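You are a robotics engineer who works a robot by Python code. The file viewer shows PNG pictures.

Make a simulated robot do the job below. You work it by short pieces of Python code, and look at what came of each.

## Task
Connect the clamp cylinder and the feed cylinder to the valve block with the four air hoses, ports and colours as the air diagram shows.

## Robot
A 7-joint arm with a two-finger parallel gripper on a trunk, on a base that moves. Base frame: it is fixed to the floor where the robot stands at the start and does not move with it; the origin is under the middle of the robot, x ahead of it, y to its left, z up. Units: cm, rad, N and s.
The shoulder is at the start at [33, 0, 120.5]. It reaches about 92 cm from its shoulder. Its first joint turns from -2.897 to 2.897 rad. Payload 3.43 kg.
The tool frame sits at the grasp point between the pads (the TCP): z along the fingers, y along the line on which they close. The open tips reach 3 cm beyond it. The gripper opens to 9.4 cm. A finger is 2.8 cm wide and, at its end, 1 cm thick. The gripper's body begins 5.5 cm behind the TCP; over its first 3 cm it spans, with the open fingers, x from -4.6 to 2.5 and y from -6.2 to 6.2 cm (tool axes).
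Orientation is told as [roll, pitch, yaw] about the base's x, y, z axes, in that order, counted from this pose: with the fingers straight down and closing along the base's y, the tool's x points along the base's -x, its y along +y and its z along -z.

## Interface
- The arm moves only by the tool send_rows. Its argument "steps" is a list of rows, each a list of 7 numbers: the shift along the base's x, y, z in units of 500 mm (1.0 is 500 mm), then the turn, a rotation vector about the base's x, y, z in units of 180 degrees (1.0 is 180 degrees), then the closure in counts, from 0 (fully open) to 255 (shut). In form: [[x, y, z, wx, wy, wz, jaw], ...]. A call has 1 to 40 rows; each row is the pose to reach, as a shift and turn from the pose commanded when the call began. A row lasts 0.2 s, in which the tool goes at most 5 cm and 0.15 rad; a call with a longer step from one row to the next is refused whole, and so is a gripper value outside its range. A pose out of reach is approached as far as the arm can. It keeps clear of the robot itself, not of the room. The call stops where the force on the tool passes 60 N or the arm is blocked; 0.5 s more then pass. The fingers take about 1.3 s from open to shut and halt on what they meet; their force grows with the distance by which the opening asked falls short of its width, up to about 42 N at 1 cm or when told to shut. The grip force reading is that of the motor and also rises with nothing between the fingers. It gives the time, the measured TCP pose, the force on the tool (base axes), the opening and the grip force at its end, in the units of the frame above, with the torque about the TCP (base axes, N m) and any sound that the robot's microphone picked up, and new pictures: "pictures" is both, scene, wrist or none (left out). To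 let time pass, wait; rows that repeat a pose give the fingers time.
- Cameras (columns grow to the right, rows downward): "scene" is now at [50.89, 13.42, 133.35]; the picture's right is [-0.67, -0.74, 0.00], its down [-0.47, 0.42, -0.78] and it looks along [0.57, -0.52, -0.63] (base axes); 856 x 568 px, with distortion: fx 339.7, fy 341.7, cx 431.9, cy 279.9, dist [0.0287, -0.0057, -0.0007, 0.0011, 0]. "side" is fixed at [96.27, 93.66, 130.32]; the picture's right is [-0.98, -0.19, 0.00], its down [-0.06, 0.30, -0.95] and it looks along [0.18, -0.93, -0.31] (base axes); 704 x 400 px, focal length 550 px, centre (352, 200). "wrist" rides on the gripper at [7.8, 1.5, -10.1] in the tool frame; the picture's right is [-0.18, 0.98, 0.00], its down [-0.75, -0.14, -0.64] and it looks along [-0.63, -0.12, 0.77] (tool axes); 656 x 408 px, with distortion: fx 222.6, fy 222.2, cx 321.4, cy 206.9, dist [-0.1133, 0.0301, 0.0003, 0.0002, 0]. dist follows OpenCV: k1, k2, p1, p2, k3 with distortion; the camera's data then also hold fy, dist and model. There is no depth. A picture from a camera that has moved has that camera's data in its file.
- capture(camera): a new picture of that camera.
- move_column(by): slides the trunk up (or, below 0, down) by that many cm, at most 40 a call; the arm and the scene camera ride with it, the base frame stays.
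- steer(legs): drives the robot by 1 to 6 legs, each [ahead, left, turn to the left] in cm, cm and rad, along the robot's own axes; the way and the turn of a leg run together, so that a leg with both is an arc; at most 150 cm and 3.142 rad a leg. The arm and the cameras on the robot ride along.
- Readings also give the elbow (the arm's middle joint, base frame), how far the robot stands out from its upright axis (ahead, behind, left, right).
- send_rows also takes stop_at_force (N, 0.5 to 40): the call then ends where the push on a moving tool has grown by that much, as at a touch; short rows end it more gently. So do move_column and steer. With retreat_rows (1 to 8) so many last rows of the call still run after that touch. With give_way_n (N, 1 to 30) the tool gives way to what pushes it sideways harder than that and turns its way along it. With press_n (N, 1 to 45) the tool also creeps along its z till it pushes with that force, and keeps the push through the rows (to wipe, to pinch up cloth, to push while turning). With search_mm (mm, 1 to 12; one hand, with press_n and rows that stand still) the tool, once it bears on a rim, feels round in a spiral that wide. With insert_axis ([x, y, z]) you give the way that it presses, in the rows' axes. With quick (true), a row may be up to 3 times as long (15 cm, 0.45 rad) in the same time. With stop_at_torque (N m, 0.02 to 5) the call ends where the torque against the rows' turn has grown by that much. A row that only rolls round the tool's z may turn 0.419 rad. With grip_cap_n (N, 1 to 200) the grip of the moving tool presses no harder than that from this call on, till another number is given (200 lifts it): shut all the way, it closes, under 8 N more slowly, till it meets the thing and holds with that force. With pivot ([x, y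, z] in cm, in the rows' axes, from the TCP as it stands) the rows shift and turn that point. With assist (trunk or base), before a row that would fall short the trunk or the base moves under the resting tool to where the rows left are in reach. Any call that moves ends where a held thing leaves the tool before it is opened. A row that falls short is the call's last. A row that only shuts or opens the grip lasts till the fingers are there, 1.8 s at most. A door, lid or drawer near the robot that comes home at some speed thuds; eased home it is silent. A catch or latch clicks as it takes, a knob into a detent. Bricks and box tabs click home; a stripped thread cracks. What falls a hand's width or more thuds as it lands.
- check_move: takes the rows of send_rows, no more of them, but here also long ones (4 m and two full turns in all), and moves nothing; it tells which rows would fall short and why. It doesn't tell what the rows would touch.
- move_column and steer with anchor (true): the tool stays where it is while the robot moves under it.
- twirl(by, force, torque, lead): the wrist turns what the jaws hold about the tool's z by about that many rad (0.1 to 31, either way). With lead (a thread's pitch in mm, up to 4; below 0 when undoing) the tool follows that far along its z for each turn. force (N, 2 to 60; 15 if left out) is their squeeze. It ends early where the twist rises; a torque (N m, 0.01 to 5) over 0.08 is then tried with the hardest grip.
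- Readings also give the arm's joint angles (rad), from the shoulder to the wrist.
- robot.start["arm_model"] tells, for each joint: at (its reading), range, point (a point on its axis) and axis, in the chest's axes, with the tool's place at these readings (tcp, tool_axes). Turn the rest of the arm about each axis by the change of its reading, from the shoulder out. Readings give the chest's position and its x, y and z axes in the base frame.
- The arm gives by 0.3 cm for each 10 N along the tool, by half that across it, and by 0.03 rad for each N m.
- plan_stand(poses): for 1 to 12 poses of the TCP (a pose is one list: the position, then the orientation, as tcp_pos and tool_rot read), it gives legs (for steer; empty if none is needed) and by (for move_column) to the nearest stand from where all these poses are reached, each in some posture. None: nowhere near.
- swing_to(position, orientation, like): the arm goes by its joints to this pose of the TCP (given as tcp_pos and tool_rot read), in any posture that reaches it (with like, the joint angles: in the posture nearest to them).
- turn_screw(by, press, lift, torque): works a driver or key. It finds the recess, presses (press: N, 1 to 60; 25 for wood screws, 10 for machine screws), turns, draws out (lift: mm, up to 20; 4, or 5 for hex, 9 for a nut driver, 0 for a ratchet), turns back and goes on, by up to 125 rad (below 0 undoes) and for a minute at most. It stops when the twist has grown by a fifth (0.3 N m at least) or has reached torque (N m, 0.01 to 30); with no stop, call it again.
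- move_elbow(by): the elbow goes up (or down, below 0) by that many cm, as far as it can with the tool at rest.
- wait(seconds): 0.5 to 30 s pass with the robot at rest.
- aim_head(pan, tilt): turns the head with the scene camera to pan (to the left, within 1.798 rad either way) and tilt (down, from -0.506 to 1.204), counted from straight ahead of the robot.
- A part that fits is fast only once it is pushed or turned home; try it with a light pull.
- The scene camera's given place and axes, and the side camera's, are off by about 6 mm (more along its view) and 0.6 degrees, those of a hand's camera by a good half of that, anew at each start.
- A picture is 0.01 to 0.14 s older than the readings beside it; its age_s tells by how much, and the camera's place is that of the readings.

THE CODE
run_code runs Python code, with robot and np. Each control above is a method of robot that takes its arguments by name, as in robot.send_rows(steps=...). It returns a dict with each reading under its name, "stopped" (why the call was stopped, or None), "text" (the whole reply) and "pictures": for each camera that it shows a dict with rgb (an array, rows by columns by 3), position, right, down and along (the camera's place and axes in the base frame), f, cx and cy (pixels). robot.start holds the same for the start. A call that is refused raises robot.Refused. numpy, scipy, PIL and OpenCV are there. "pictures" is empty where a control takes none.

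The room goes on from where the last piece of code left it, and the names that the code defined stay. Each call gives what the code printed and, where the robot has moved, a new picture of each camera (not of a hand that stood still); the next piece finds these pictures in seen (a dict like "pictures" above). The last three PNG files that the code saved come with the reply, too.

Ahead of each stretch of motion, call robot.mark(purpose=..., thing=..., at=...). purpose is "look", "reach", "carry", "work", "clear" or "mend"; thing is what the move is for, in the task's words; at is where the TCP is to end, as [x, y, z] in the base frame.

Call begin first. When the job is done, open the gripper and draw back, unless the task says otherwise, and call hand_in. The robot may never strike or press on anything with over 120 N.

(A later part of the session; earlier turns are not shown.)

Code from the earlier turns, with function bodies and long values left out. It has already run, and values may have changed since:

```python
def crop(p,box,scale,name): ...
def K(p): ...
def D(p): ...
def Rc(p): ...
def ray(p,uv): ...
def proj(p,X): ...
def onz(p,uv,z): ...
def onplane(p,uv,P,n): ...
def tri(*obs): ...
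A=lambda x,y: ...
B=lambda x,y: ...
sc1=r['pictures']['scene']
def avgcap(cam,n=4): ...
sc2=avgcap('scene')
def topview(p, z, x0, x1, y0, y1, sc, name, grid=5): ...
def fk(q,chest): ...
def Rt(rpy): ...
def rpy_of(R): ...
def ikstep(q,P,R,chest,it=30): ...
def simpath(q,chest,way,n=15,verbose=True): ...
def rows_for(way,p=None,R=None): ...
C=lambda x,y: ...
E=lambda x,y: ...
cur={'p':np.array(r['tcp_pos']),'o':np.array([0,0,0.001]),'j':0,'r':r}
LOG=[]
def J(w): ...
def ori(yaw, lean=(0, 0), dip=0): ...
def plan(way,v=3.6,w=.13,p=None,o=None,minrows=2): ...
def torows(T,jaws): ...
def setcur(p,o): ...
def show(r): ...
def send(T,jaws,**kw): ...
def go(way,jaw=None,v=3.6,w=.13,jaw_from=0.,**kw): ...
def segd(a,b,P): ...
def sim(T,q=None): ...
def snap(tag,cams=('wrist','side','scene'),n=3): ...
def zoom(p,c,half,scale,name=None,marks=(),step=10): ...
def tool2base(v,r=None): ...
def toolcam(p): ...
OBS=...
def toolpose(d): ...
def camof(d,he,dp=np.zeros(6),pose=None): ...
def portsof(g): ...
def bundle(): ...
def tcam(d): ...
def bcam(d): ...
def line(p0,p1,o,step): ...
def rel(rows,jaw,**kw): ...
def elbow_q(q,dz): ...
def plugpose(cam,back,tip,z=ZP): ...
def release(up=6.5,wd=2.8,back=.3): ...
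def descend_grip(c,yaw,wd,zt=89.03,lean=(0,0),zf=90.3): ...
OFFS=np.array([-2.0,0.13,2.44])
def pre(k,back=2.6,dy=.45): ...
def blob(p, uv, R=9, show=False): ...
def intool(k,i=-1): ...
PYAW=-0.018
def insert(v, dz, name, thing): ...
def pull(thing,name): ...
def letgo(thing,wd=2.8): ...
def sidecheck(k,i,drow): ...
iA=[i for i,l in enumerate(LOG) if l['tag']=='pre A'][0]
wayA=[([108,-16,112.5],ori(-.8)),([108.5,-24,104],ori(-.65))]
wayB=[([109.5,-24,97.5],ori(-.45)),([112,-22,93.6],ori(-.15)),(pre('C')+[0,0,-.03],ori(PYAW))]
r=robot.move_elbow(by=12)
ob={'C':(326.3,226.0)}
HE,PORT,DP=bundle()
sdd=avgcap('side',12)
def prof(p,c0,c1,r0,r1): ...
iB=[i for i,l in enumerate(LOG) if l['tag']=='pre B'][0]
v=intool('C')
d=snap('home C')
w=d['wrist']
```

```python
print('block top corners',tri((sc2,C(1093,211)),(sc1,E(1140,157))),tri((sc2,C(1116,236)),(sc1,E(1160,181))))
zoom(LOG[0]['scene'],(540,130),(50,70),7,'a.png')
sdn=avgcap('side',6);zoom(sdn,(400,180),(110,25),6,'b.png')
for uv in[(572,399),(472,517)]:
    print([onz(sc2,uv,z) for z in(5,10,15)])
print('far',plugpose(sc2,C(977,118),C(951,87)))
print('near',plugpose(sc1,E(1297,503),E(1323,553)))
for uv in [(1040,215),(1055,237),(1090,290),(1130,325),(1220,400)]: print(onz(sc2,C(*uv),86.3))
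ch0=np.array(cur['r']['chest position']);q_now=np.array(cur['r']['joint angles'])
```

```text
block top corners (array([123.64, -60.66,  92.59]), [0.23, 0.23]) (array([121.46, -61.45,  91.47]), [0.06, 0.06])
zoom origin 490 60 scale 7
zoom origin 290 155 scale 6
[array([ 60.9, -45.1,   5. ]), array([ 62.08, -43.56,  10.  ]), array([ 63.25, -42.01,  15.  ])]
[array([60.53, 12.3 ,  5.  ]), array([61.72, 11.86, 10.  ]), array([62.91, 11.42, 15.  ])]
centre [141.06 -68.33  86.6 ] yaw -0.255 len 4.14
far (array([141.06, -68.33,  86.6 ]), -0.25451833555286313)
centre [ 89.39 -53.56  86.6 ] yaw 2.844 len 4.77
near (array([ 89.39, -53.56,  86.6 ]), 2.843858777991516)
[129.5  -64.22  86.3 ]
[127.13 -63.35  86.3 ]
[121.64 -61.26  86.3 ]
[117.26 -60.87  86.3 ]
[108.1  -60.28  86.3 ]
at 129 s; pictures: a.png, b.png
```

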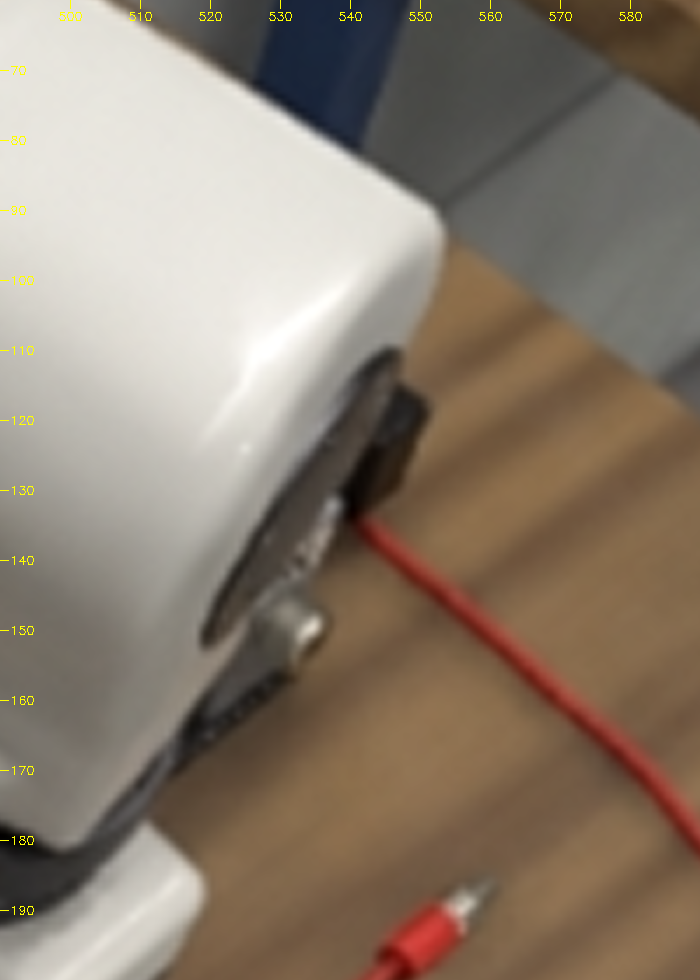

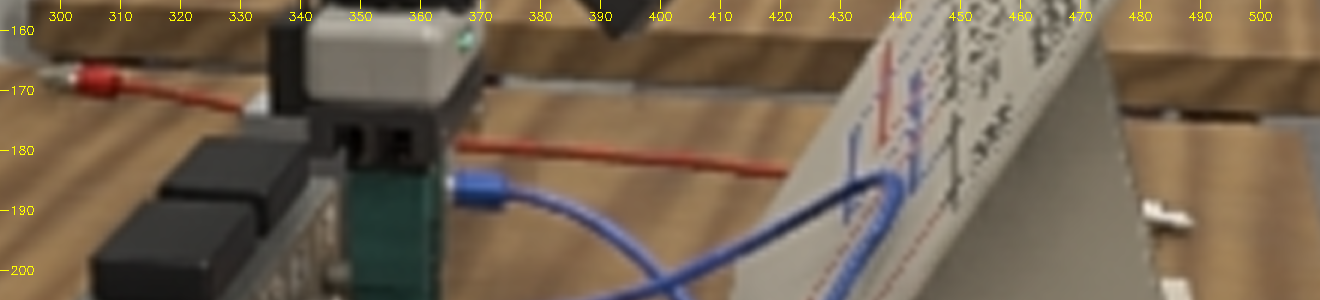

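```python
def simseq(shift,legs,q,p,o,elb={}):
    r0=cur['r'];rr=dict(r0);rr['chest position']=list(np.array(r0['chest position'])+shift);cur['r']=rr
    try:
        p=np.array(p,float)+shift
        for i,way in enumerate(legs):
            if i in elb: q=elbow_q(q,elb[i]);print('  elbow ->',fk(q,np.array(rr['chest position']))[2][3])
            T=plan(way,p=p,o=o);q=sim(T,q);p,o=T[-1][:3],T[-1][3:]
    finally: cur['r']=r0
T0=plan([([115.5,-22,101],ori(0))]);q1=sim(T0)
legs=[[([135,-66,100],ori(-.25)),([141.4,-68.4,89],ori(-.255))],
[([141,-72,92],ori(-.3)),([140,-75,106],ori(-.3)),([138,-73,120],ori(-.2))],
[([127,-55,121],ori(.1)),([115,-35,106],ori(.3)),([114.5,-25.6,92.8],ori(0))],
[([116,-27,100],ori(0)),([108,-48,104],ori(-1.3)),([102,-60,95],ori(-2.8)),([102,-60,89],ori(-2.8))],
[([103,-61,94],ori(-2.5)),([109,-60,96],ori(-1.2)),([116.5,-53,92.8],ori(0))]]
for sh in([5,-28,0],[5,-34,0],[8,-24,0],[5,-22,-8]):
    print('shift',sh);simseq(np.array(sh,float),legs,q1,T0[-1][:3],T0[-1][3:])
```

```text
rows 5 dist to card upper/fore/hand/finger/cam [21.23 22.12 16.68 12.3  12.67] elbow [106.09   8.2  131.11] q [-0.83  1.32  1.95  1.91 -1.2  -1.32 -1.17] err 0.000
shift [5, -28, 0]
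rows 12 dist to card upper/fore/hand/finger/cam [22.94 28.54 24.21 19.89 19.94] elbow [116.56 -52.67 124.5 ] q [ 0.16  1.1   1.6   0.28 -1.46 -1.11 -0.22] err 0.000
rows 12 dist to card upper/fore/hand/finger/cam [23.14 29.3  43.37 42.24 37.64] elbow [121.83 -44.22 140.53] q [-0.09  1.54  1.55  1.07 -1.54 -1.57 -0.78] err 0.000
rows 21 dist to card upper/fore/hand/finger/cam [17.52 14.74 14.21  9.79 10.17] elbow [ 90.99  -9.07 129.67] q [-1.48  1.3   2.15  1.8  -1.13 -1.1  -0.51] err 0.000
rows 28 dist to card upper/fore/hand/finger/cam [18.26 15.63 13.07  9.16 11.08] elbow [118.58 -37.64 127.56] q [-0.26  1.26  2.37  2.01 -0.86 -1.07  0.72] err 0.000
rows 24 dist to card upper/fore/hand/finger/cam [14.18 14.8  14.12 13.09 12.27] elbow [104.19 -22.54 118.02] q [-0.95  0.92  1.91  1.88 -0.85 -1.5  -1.08] err 0.000
shift [5, -34, 0]
rows 11 dist to card upper/fore/hand/finger/cam [23.47 28.44 26.18 22.2  21.82] elbow [117.72 -50.94 124.48] q [-0.08  1.11  1.7   0.55 -1.41 -1.12 -0.29] err 0.000
rows 12 dist to card upper/fore/hand/finger/cam [23.71 30.01 43.37 42.24 37.64] elbow [121.45 -44.45 140.95] q [-0.25  1.56  1.58  1.21 -1.56 -1.56 -0.76] err 0.000
rows 21 dist to card upper/fore/hand/finger/cam [17.59 13.56 14.21  9.79 10.17] elbow [ 87.91 -14.66 129.62] q [-1.57  1.3   2.11  1.69 -1.2  -1.09 -0.29] err 0.000
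rows 28 dist to card upper/fore/hand/finger/cam [18.3  14.47 13.07  9.16 11.08] elbow [116.14 -35.87 127.44] q [-0.49  1.26  2.44  2.1  -0.78 -1.08  0.84] err 0.000
rows 24 dist to card upper/fore/hand/finger/cam [ 8.99  8.99 14.12 13.09 12.27] elbow [ 98.26 -25.47 116.83] q [-1.19  0.88  1.92  1.92 -0.81 -1.54 -0.87] err 0.000
shift [8, -24, 0]
rows 13 dist to card upper/fore/hand/finger/cam [24.16 30.8  26.06 21.61 22.  ] elbow [119.47 -48.67 124.34] q [ 0.16  1.09  1.62  0.43 -1.4  -1.12 -0.38] err 0.000
rows 12 dist to card upper/fore/hand/finger/cam [24.3  31.03 43.37 42.24 37.64] elbow [124.7  -42.79 140.17] q [-0.02  1.53  1.53  1.1  -1.52 -1.59 -0.87] err 0.000
rows 21 dist to card upper/fore/hand/finger/cam [18.82 16.78 14.21  9.79 10.17] elbow [ 94.95  -5.04 130.36] q [-1.44  1.33  2.23  1.93 -1.06 -1.08 -0.7 ] err 0.000
rows 28 dist to card upper/fore/hand/finger/cam [19.61 15.96 13.07  9.16 11.08] elbow [122.03 -40.44 127.3 ] q [-0.06  1.25  2.34  1.99 -0.88 -1.07  0.56] err 0.000
rows 24 dist to card upper/fore/hand/finger/cam [18.16 16.47 14.12 13.09 12.27] elbow [109.85 -20.88 118.39] q [-0.82  0.94  1.95  1.92 -0.85 -1.49 -1.25] err 0.000
shift [5, -22, -8]
rows 14 dist to card upper/fore/hand/finger/cam [17.59 24.28 19.85 15.72 15.84] elbow [118.11 -47.83 120.63] q [ 0.18  1.22  1.6   0.43 -1.45 -1.24 -0.38] err 0.000
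rows 12 dist to card upper/fore/hand/finger/cam [17.69 27.84 43.37 42.24 37.64] elbow [121.01 -44.94 136.79] q [ 0.09  1.65  1.49  0.85 -1.58 -1.68 -0.74] err 0.000
rows 21 dist to card upper/fore/hand/finger/cam [11.43 11.15 14.21  9.79 10.17] elbow [ 92.62  -2.9  123.28] q [-1.44  1.33  2.    2.04 -1.15 -1.31 -0.71] err 0.000
rows 28 dist to card upper/fore/hand/finger/cam [12.17 11.96 13.07  9.16 11.08] elbow [119.86 -35.01 121.84] q [-0.17  1.31  2.14  2.09 -1.04 -1.24  0.71] err 0.000
rows 24 dist to card upper/fore/hand/finger/cam [13.13 15.75 14.12 13.09 12.27] elbow [110.63 -20.39 113.34] q [-0.71  1.02  1.75  1.97 -0.99 -1.63 -1.29] err 0.000
at 129 s; pictures: none, as the robot has not moved
```

```python
letgo('second blue air hose at valve port C',2.4)
p=cur['p']
go([(p+[-.3,0,4],ori(PYAW)),([116,-22,101.5],ori(-.05))])
robot.mark(purpose="reach",thing="second red air hose, first plug",at=[141.4,-68.4,89])
b0=np.array(cur['r']['robot x, y, heading']);t0=np.array(cur['r']['tcp_pos'])
r=robot.steer(legs=[[7,-29,0]]);cur['r']=r;show(r);print(r['robot x, y, heading'])
setcur(r['tcp_pos'],r['tool_rot'])
c,yaw=np.array([141.3,-68.4,86.6]),-.255
way=[([136,-65,100],ori(-.22)),([c[0],c[1],93.2],ori(yaw))]
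T=plan(way+[([c[0],c[1],89],ori(yaw))]);sim(T)
ck=robot.check_move(steps=torows(T,[cur['j']]*len(T)))['text'];print(ck)
if ck.startswith('every') and not r['stopped']:
    go(way,jaw=J(3.0))
    d=snap('above red2F');w=d['wrist']
    zoom(w,(325,160),(50,50),9,'a.png');
```

```text
stopped None | tcp [116.92, -21.68, 92.75] [0.001, -0.001, -0.016] F [-0.4, -0.9, -0.7] T [-0.01, 0.0, -0.02] w 2.34 g 0.1 
  elbow [105.69, 6.46, 126.9] q [-0.803, 1.21, 2.035, 1.714, -1.114, -1.197, -1.07] chest [79.54, -15.86, 141.51]
   {'mean force': [0.04, 0.34, 0.2], "joints allow a turn about the tool's z of": [4.189, -2.967]}
stopped None | tcp [115.69, -21.76, 101.41] [-0.004, 0.003, -0.053] F [-0.7, -0.3, 0.4] T [0.0, -0.02, 0.0] w 2.34 g 0.0 
  elbow [106.31, 8.36, 131.44] q [-0.834, 1.339, 1.937, 1.913, -1.223, -1.316, -1.112] chest [79.51, -15.91, 141.31]
   {"joints allow a turn about the tool's z of": [4.189, -2.443]}
stopped None | tcp [122.97, -50.98, 101.5] [-0.004, 0.001, -0.052] F [-0.1, 0.8, 0.2] T [-0.01, 0.01, 0.0] w 2.34 g 0.1 
  elbow [113.23, -20.96, 131.45] q [-0.834, 1.339, 1.937, 1.911, -1.223, -1.316, -1.112] chest [86.6, -45.11, 141.18]
[53.33, -45.56, 0.005]
rows 12 dist to card upper/fore/hand/finger/cam [23.76 30.28 26.72 22.4  22.45] elbow [119.62 -48.31 124.22] q [-0.02  1.11  1.69  0.6  -1.39 -1.13 -0.4 ] err 0.000
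every row is in reach
stopped None | tcp [141.27, -68.56, 93.01] [-0.002, 0.005, -0.25] F [0.3, -0.4, 0.9] T [0.01, -0.02, 0.03] w 2.94 g 0.1 
  elbow [120.44, -46.11, 126.22] q [-0.08, 1.161, 1.684, 0.752, -1.36, -1.204, -0.482] chest [86.71, -45.13, 141.51]
   {"joints allow a turn about the tool's z of": [3.491, -2.443]}
zoom origin 275 110 scale 9
at 137 s; pictures: scene, wrist, side, a.png
```

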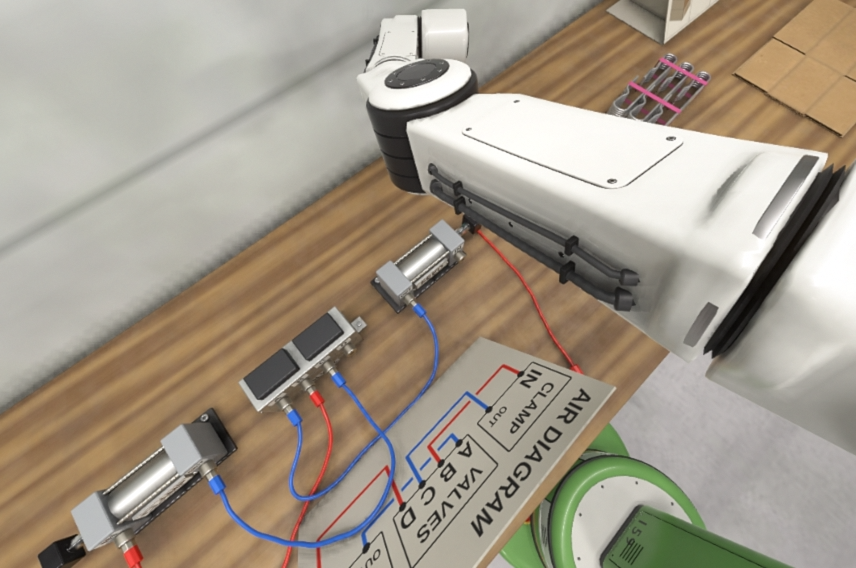

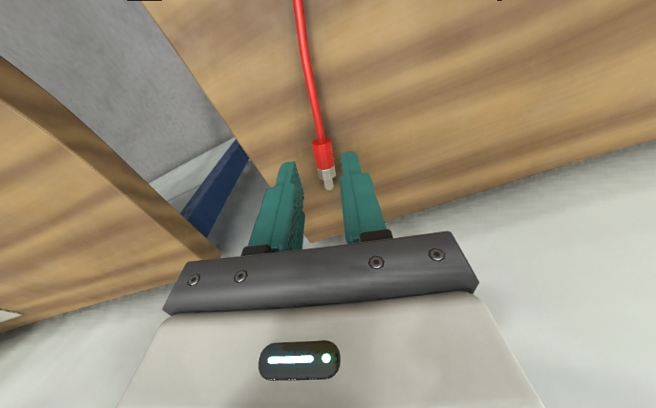

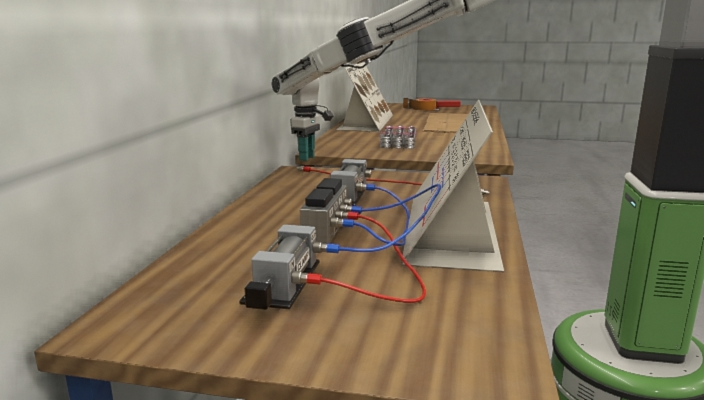

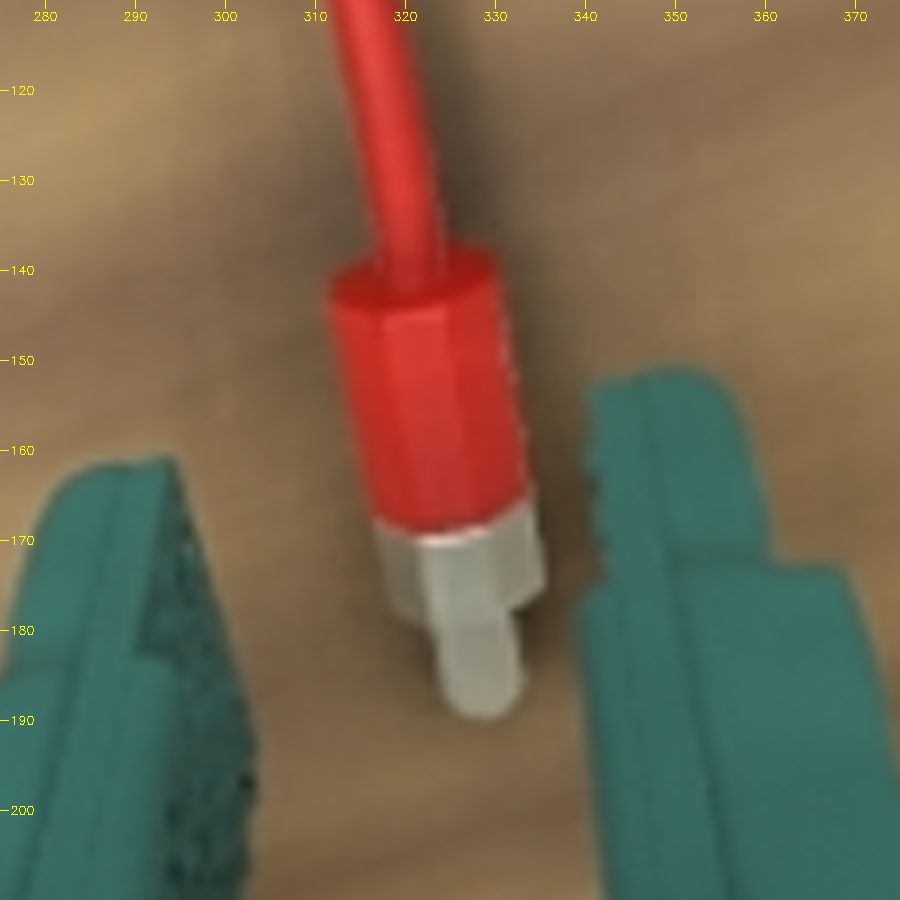

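```python
c,yaw=plugpose(bcam(d),(320.7,140.8),(329,189.5),z=86.65)
r=descend_grip(c,yaw,3.0,zt=89.05)
if r['gripper_width']>2: r=send(np.array([np.r_[cur['p'],cur['o']]]),255)
g=snap('grasp red2F');zoom(g['wrist'],(325,190),(40,40),8,'a.png')
if 1.2<r['gripper_width']<1.55:
    robot.mark(purpose="carry",thing="second red air hose, first plug, to valve port D",at=[float(x) for x in PORT['D']+OFFS])
    way=[([141,-72,91.5],ori(-.3)),([140,-77,104],ori(-.35)),([139,-76,120],ori(-.25))]
    sim(plan(way,v=2.8));go(way,v=2.8)
    d=snap('top red2')
    topview(d['scene'],86.6,78,145,-90,-10,12,'b.png');zoom(d['side'],(390,140),(120,80),4,'c.png')
```

```text
centre [141.54 -68.55  86.65] yaw -0.279 len 4.77
stopped None | tcp [141.62, -68.62, 90.03] [0.004, 0.005, -0.28] F [-0.1, -0.1, -0.2] T [-0.03, -0.01, 0.0] w 2.94 g 0.1 
  elbow [119.89, -48.09, 124.73] q [-0.021, 1.114, 1.658, 0.621, -1.356, -1.161, -0.386] chest [86.7, -45.13, 141.51]
   {"joints allow a turn about the tool's z of": [3.316, -2.618]}
stopped None | tcp [141.48, -68.6, 89.09] [0.004, 0.005, -0.278] F [0.1, -0.5, -0.4] T [0.03, -0.02, 0.0] w 2.94 g 0.2 
  elbow [119.56, -49.19, 124.13] q [0.005, 1.094, 1.642, 0.565, -1.356, -1.141, -0.354] chest [86.7, -45.13, 141.51]
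   {"joints allow a turn about the tool's z of": [3.316, -2.618]}
stopped None | tcp [141.49, -68.64, 89.08] [0.002, 0.005, -0.278] F [-0.6, 0.2, 1.4] T [-0.01, -0.01, 0.05] w 1.33 g 41.5 
  elbow [118.97, -49.03, 124.17] q [0.005, 1.094, 1.642, 0.564, -1.358, -1.14, -0.353] chest [86.7, -45.13, 141.51]
   {'mean force': [-0.05, 0.09, 1.16], "joints allow a turn about the tool's z of": [3.316, -2.618]}
zoom origin 285 150 scale 8
rows 15 dist to card upper/fore/hand/finger/cam [24.03 30.99 43.4  42.3  37.62] elbow [123.91 -46.64 140.03] q [-0.06  1.52  1.52  1.08 -1.51 -1.59 -0.76] err 0.000
stopped None | tcp [139.1, -76.0, 119.97] [0.001, 0.002, -0.252] F [0.4, 0.0, -0.4] T [-0.02, -0.02, -0.01] w 1.33 g 42.4 
  elbow [123.55, -46.56, 140.52] q [-0.056, 1.564, 1.566, 1.072, -1.56, -1.574, -0.761] chest [86.72, -45.22, 140.74]
   {"joints allow a turn about the tool's z of": [3.665, -2.269]}
zoom origin 270 60 scale 4
at 144 s; pictures: scene, wrist, side, a.png, b.png, c.png
```

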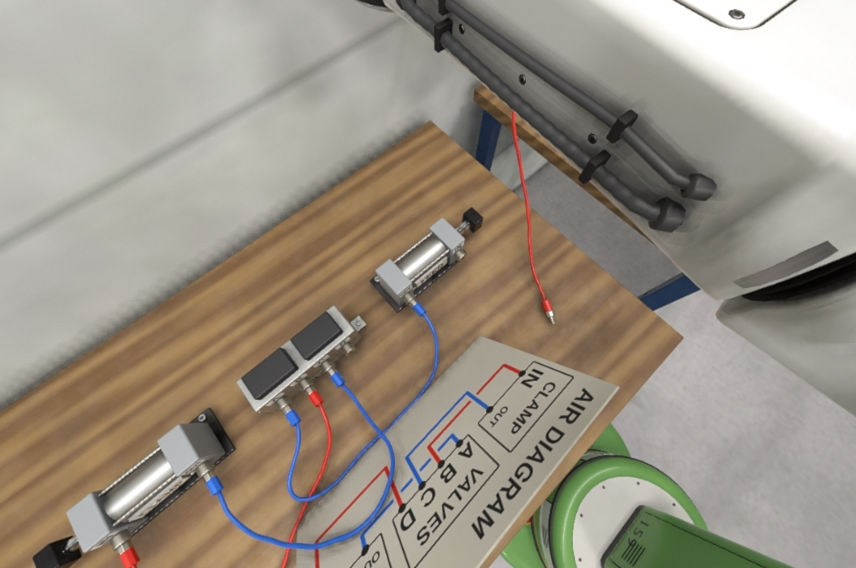

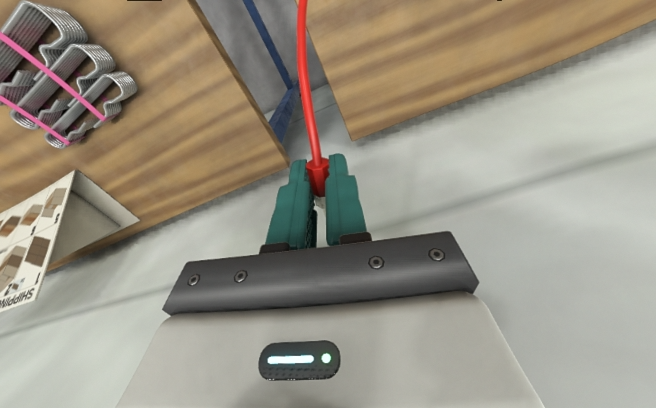

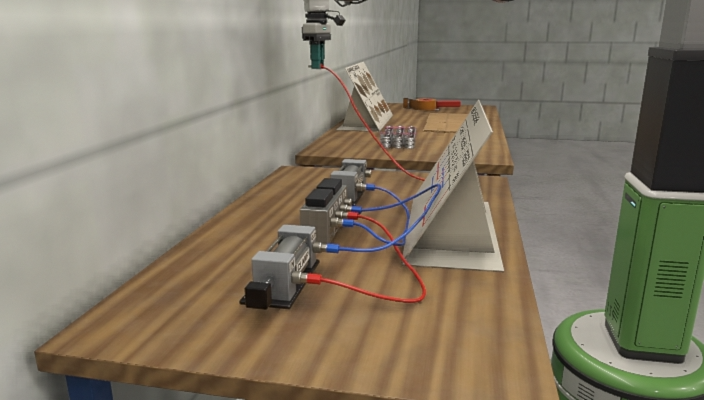

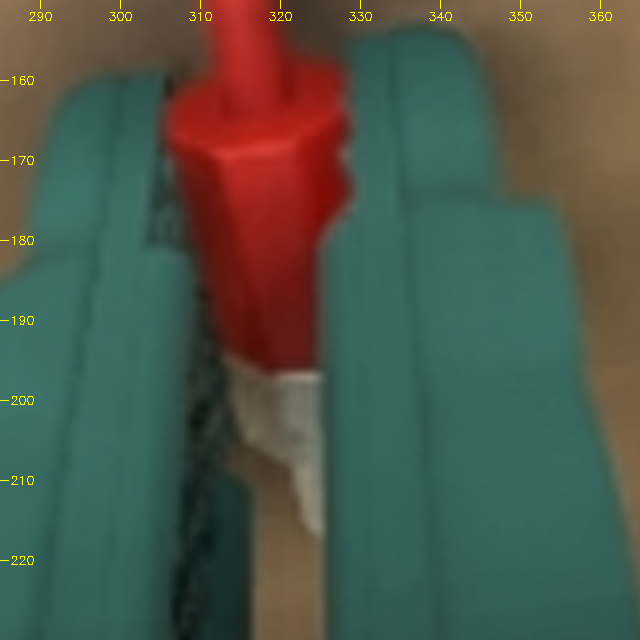

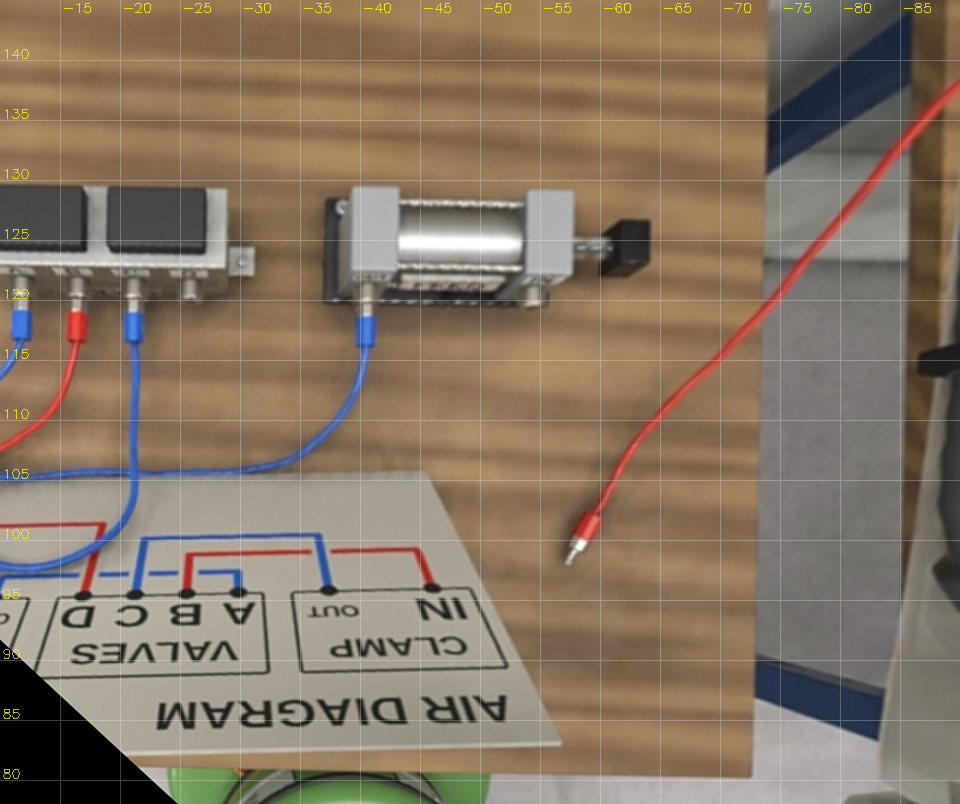

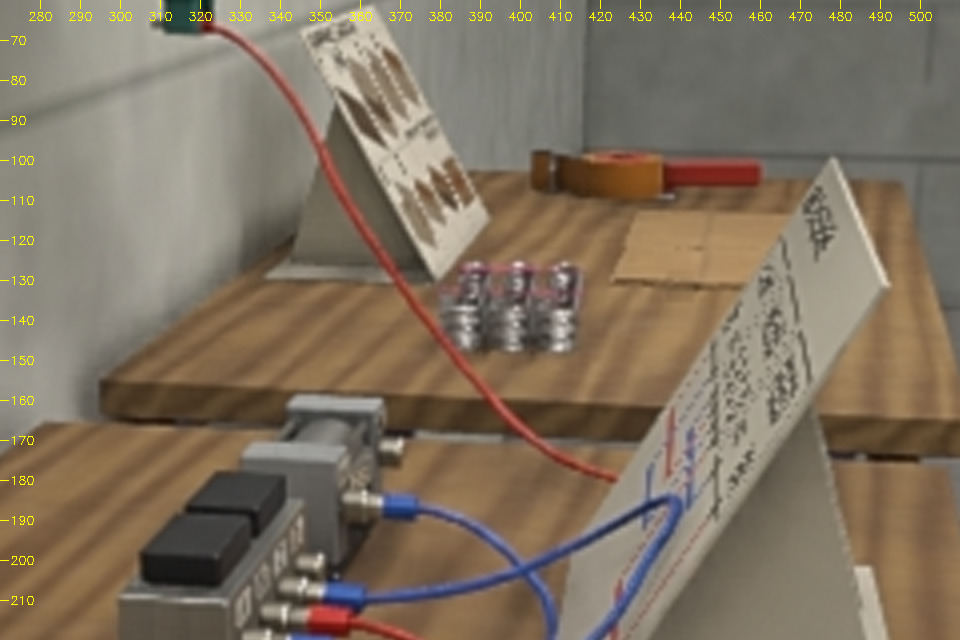

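```python
wayA=[([134,-55,121],ori(.05)),([122,-34,116],ori(.3)),([114.5,-27,105],ori(.25))]
go(wayA,v=3)
wayB=[([113,-25.8,97],ori(.12)),(pre('D')+[0,0,-.03],ori(PYAW))]
q=sim(plan(wayB,v=2.5))
```

```text
stopped None | tcp [114.44, -26.99, 104.91] [0.001, 0.005, 0.252] F [0.2, 0.4, 0.4] T [0.02, 0.01, -0.02] w 1.33 g 41.8 
  elbow [86.72, -9.28, 129.49] q [-1.665, 1.292, 1.836, 2.086, -1.197, -1.491, -0.723] chest [86.68, -45.1, 140.65]
   {"joints allow a turn about the tool's z of": [1.745, -2.618]}
rows 7 dist to card upper/fore/hand/finger/cam [13.35 10.57 14.17  9.73 10.12] elbow [ 86.98 -11.2  125.12] q [-1.66  1.19  2.05  1.85 -1.04 -1.26 -0.36] err 0.000
at 149 s; pictures: scene, wrist, side
```

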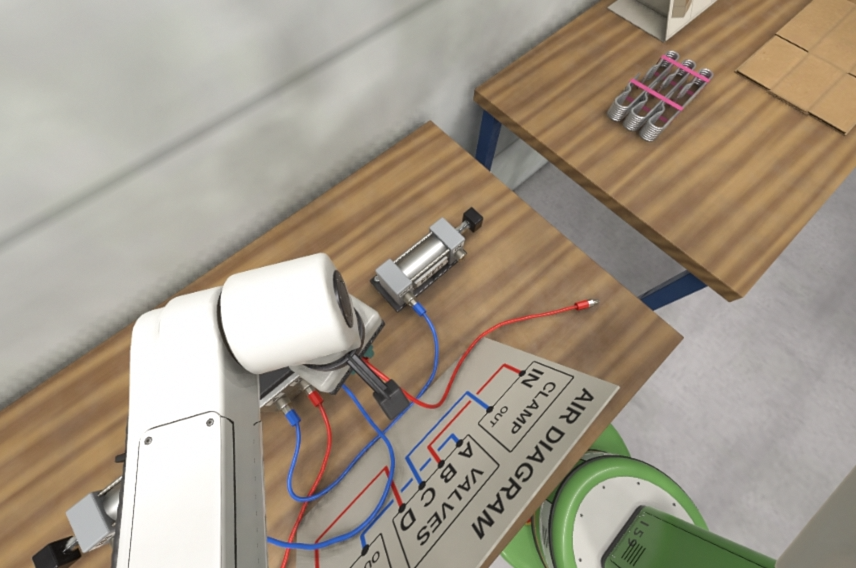

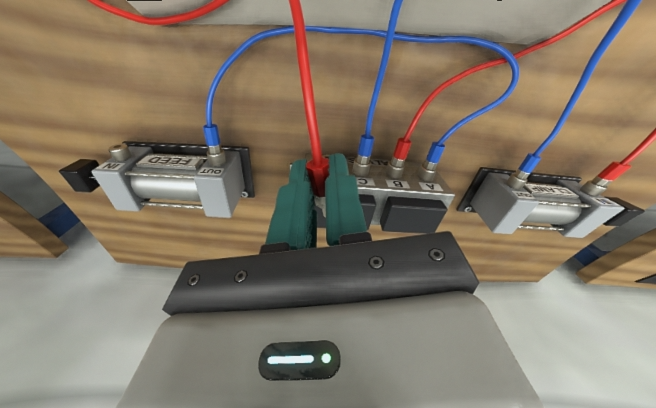

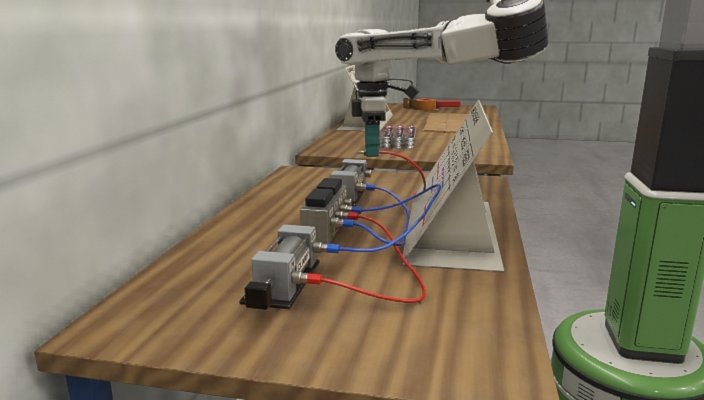

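```python
d=snap('mid D')
topview(d['scene'],86.6,78,130,-80,-10,14,'b.png');zoom(d['side'],(400,175),(60,45),8,'c.png');
for dz in(4,6): sim(plan(wayB,v=2.5),elbow_q(np.array(cur['r']['joint angles']),dz))
```

```text
zoom origin 340 130 scale 8
rows 7 dist to card upper/fore/hand/finger/cam [16.01 13.23 14.17  9.73 10.12] elbow [ 89.2  -10.05 128.18] q [-1.59  1.28  2.12  1.85 -1.1  -1.15 -0.42] err 0.000
rows 7 dist to card upper/fore/hand/finger/cam [17.36 14.41 14.17  9.73 10.12] elbow [ 90.31  -9.69 129.55] q [-1.56  1.32  2.16  1.84 -1.13 -1.1  -0.45] err 0.000
at 149 s; pictures: b.png, c.png
```

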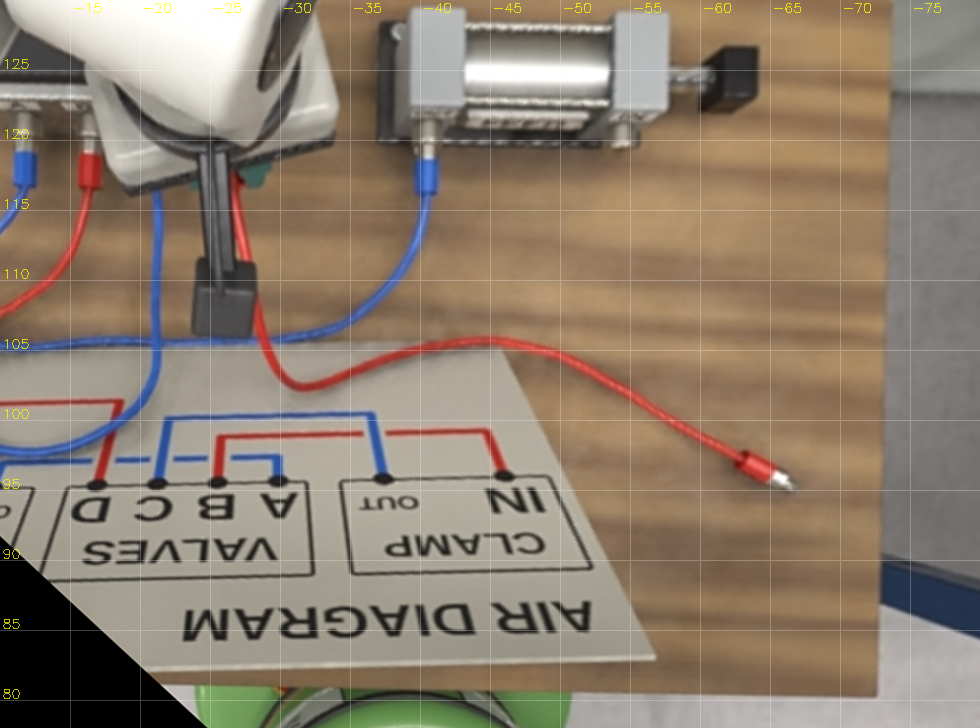

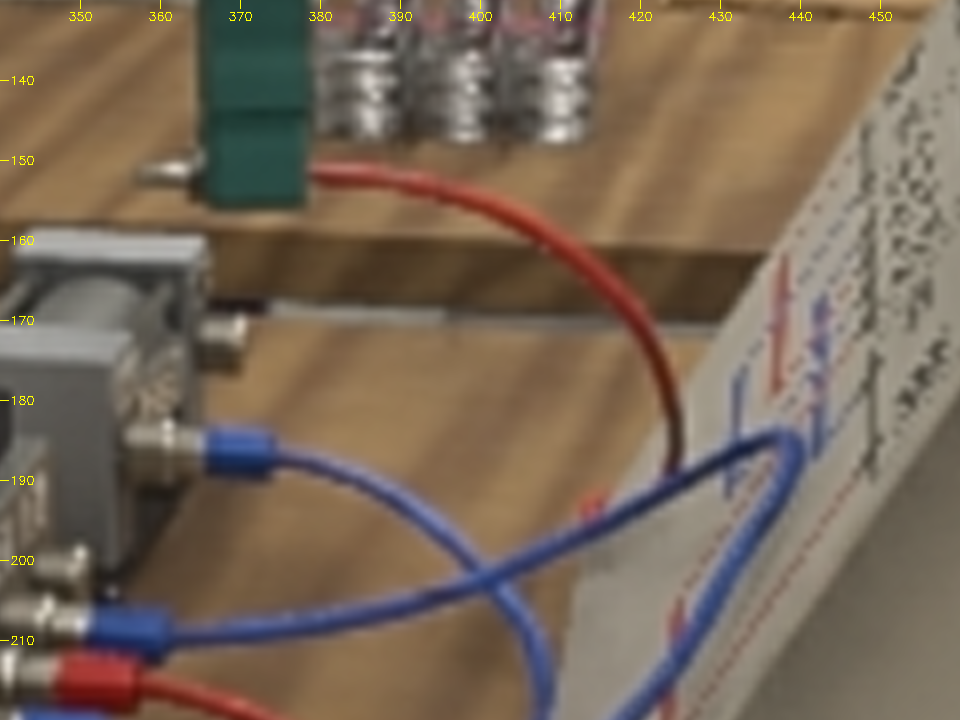

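```python
r=robot.move_elbow(by=5);cur['r']=r;show(r)
wayB=[([114.4,-26,97],ori(.06)),(pre('D',dy=.35)+[0,0,-.03],ori(PYAW))]
q=sim(plan(wayB,v=2.5));go(wayB,v=2.5)
d=snap('pre D',n=6);w=d['wrist']
zoom(w,(325,200),(40,40),10,'a.png',marks=[proj(bcam(d),PORT['D'])])
zoom(d['side'],(357,202),(18,14),26,'b.png');
```

```text
stopped None | tcp [114.46, -27.0, 104.91] [0.003, 0.005, 0.252] F [0.3, 0.8, -1.1] T [0.03, 0.01, -0.01] w 1.33 g 41.5 
  elbow [88.86, -8.72, 134.31] q [-1.607, 1.431, 1.927, 2.082, -1.267, -1.34, -0.784] chest [86.49, -45.17, 140.61]
rows 7 dist to card upper/fore/hand/finger/cam [16.29 13.49 14.16  9.74 10.15] elbow [ 89.45 -10.04 128.48] q [-1.58  1.29  2.13  1.84 -1.11 -1.14 -0.43] err 0.000
stopped None | tcp [114.48, -25.63, 92.64] [0.002, 0.007, -0.013] F [0.0, 0.7, -0.3] T [-0.02, 0.02, 0.04] w 1.33 g 42.1 
  elbow [89.34, -10.3, 128.31] q [-1.576, 1.279, 2.131, 1.841, -1.1, -1.15, -0.436] chest [86.53, -45.19, 140.97]
   {"joints allow a turn about the tool's z of": [1.222, -3.665]}
zoom origin 285 160 scale 10
zoom origin 339 188 scale 26
at 151 s; pictures: scene, wrist, side, a.png, b.png
```

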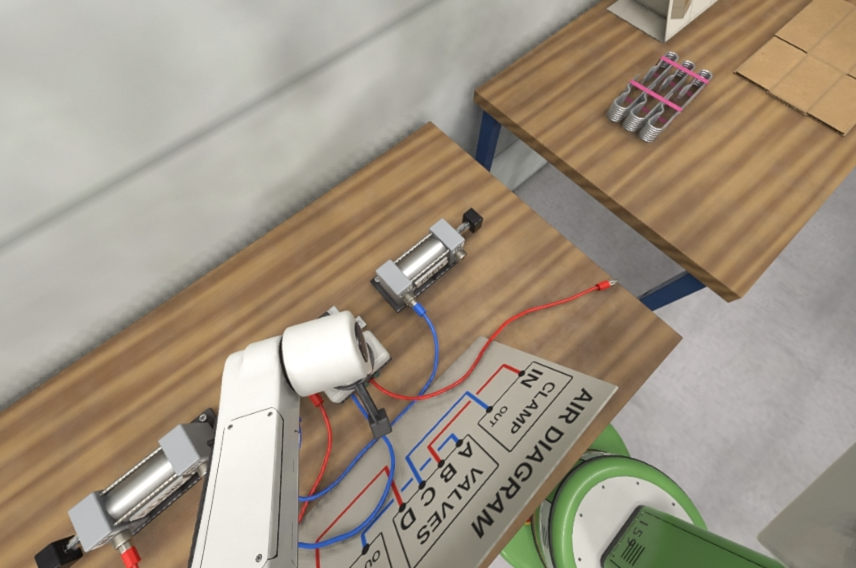

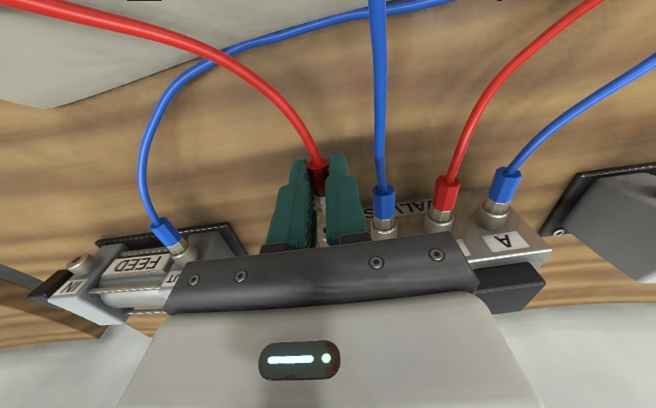

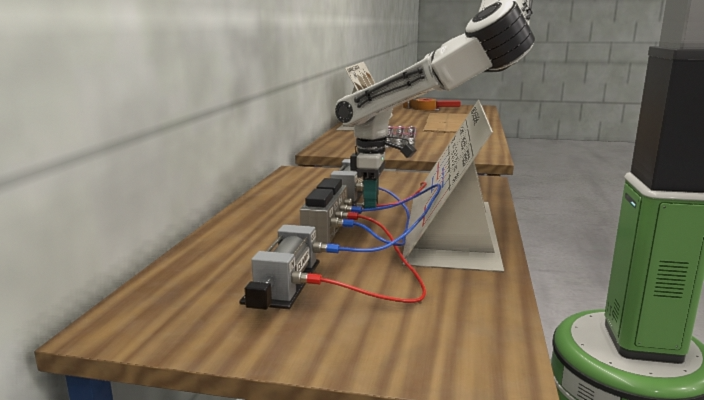

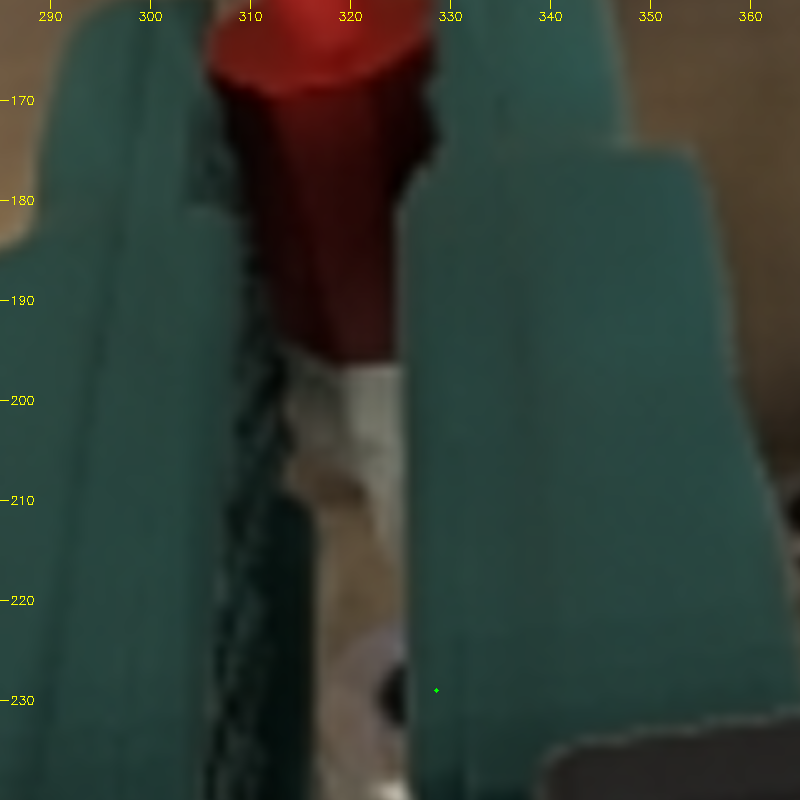

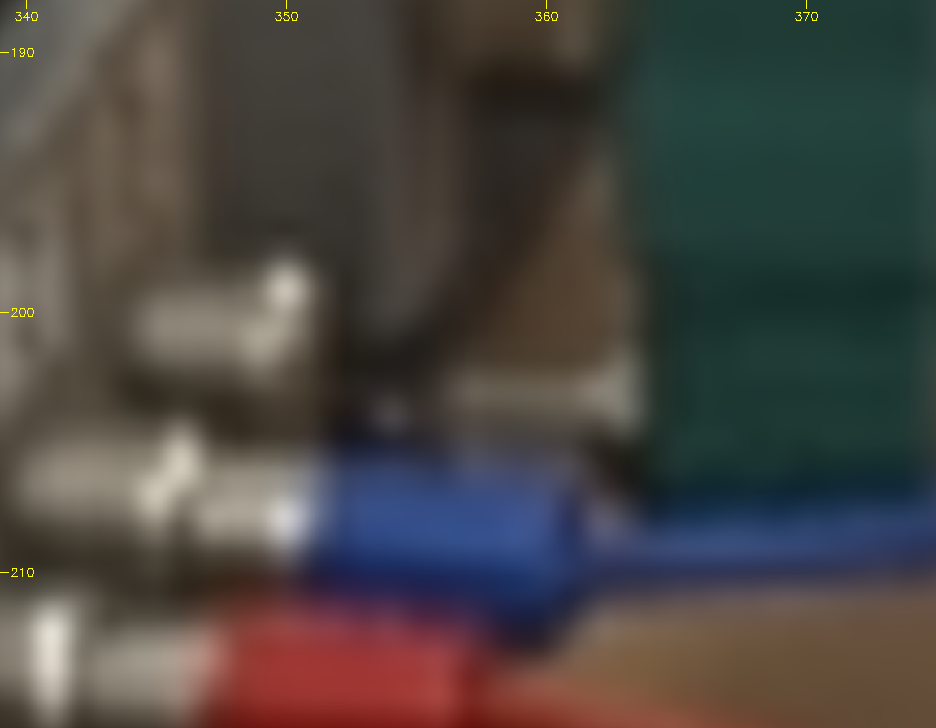

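```python
ob={'D':(328.1,228.9)}
uv=proj(bcam(d),PORT['FI']);cc,a=blob(w,uv,6);print(uv,cc,a)
if np.linalg.norm(cc-uv)<3: ob['FI']=tuple(cc)
OBS[len(LOG)-1]=ob
HE,PORT,DP=bundle();sidecheck('D',-1,0)
prof(d['side'],345,348,197,206);prof(d['side'],357,361,199,208)
v=intool('D');v[0]-=.08
insert(v,.1,'valve port D','second red air hose')
d=snap('home D');w=d['wrist']
zoom(w,(345,195),(60,40),8,'a.png');
topview(d['scene'],86.6,78,130,-80,-10,14,'b.png');zoom(d['scene'],(600,290),(30,25),14,'c.png');
```

```text
[ 75.1  259.24] [ 75.98 259.31] 31.61111111111111
cost 10.6 he [0.2645, 0.1313, -0.2095, 0.0045, -0.0027, 0.0034] line [119.1622, -0.0188, 90.4028] sd [0.03 0.   0.18] plug [114.98 -26.6  115.05 -24.42  87.39]
D in tool [-4.66 -0.3   2.21] tcp [114.41 -25.7   92.65]
   expected rows 0.79; nipple lower by -0.19; plug axis z 2.02
345 348 {197: 67, 198: 69, 199: 88, 200: 122, 201: 122, 202: 85, 203: 50, 204: 61, 205: 118}
357 361 {199: 48, 200: 50, 201: 54, 202: 64, 203: 91, 204: 75, 205: 70, 206: 82, 207: 87}
D in tool [-4.66 -0.3   2.21] tcp [114.41 -25.7   92.65]
stopped None | tcp [116.54, -25.8, 92.95] [0.002, 0.012, -0.014] F [-3.4, -1.6, 0.4] T [-0.03, 0.09, 0.02] w 1.33 g 41.8 
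  elbow [91.51, -10.64, 128.05] q [-1.524, 1.264, 2.096, 1.792, -1.122, -1.169, -0.429] chest [86.52, -45.2, 140.97]
   {"joints allow a turn about the tool's z of": [1.571, -4.887]}
left to go 0.68
stopped None | tcp [117.32, -25.9, 92.85] [0.001, 0.019, -0.014] F [-13.2, -0.7, 2.2] T [-0.01, 0.25, -0.02] w 1.33 g 42.0 
  elbow [92.39, -10.97, 127.65] q [-1.503, 1.26, 2.084, 1.768, -1.134, -1.18, -0.424] chest [86.48, -45.2, 140.98]
   {'mean force': [-12.4, -0.81, 2.23], "joints allow a turn about the tool's z of": [1.745, -4.712], 'heard': 'snap'}
left to go -0.10
stopped None | tcp [117.14, -25.96, 92.78] [0.003, -0.001, -0.014] F [8.3, -0.1, -0.9] T [0.02, -0.14, -0.02] w 1.33 g 42.0 
  elbow [91.59, -10.65, 127.84] q [-1.518, 1.258, 2.087, 1.785, -1.115, -1.166, -0.429] chest [86.72, -45.16, 140.86]
   {"joints allow a turn about the tool's z of": [1.571, -4.887]}
pull 8.3 N, moved -0.18
zoom origin 285 155 scale 8
zoom origin 570 265 scale 14
at 156 s; pictures: scene, wrist, side, a.png, b.png, c.png
```

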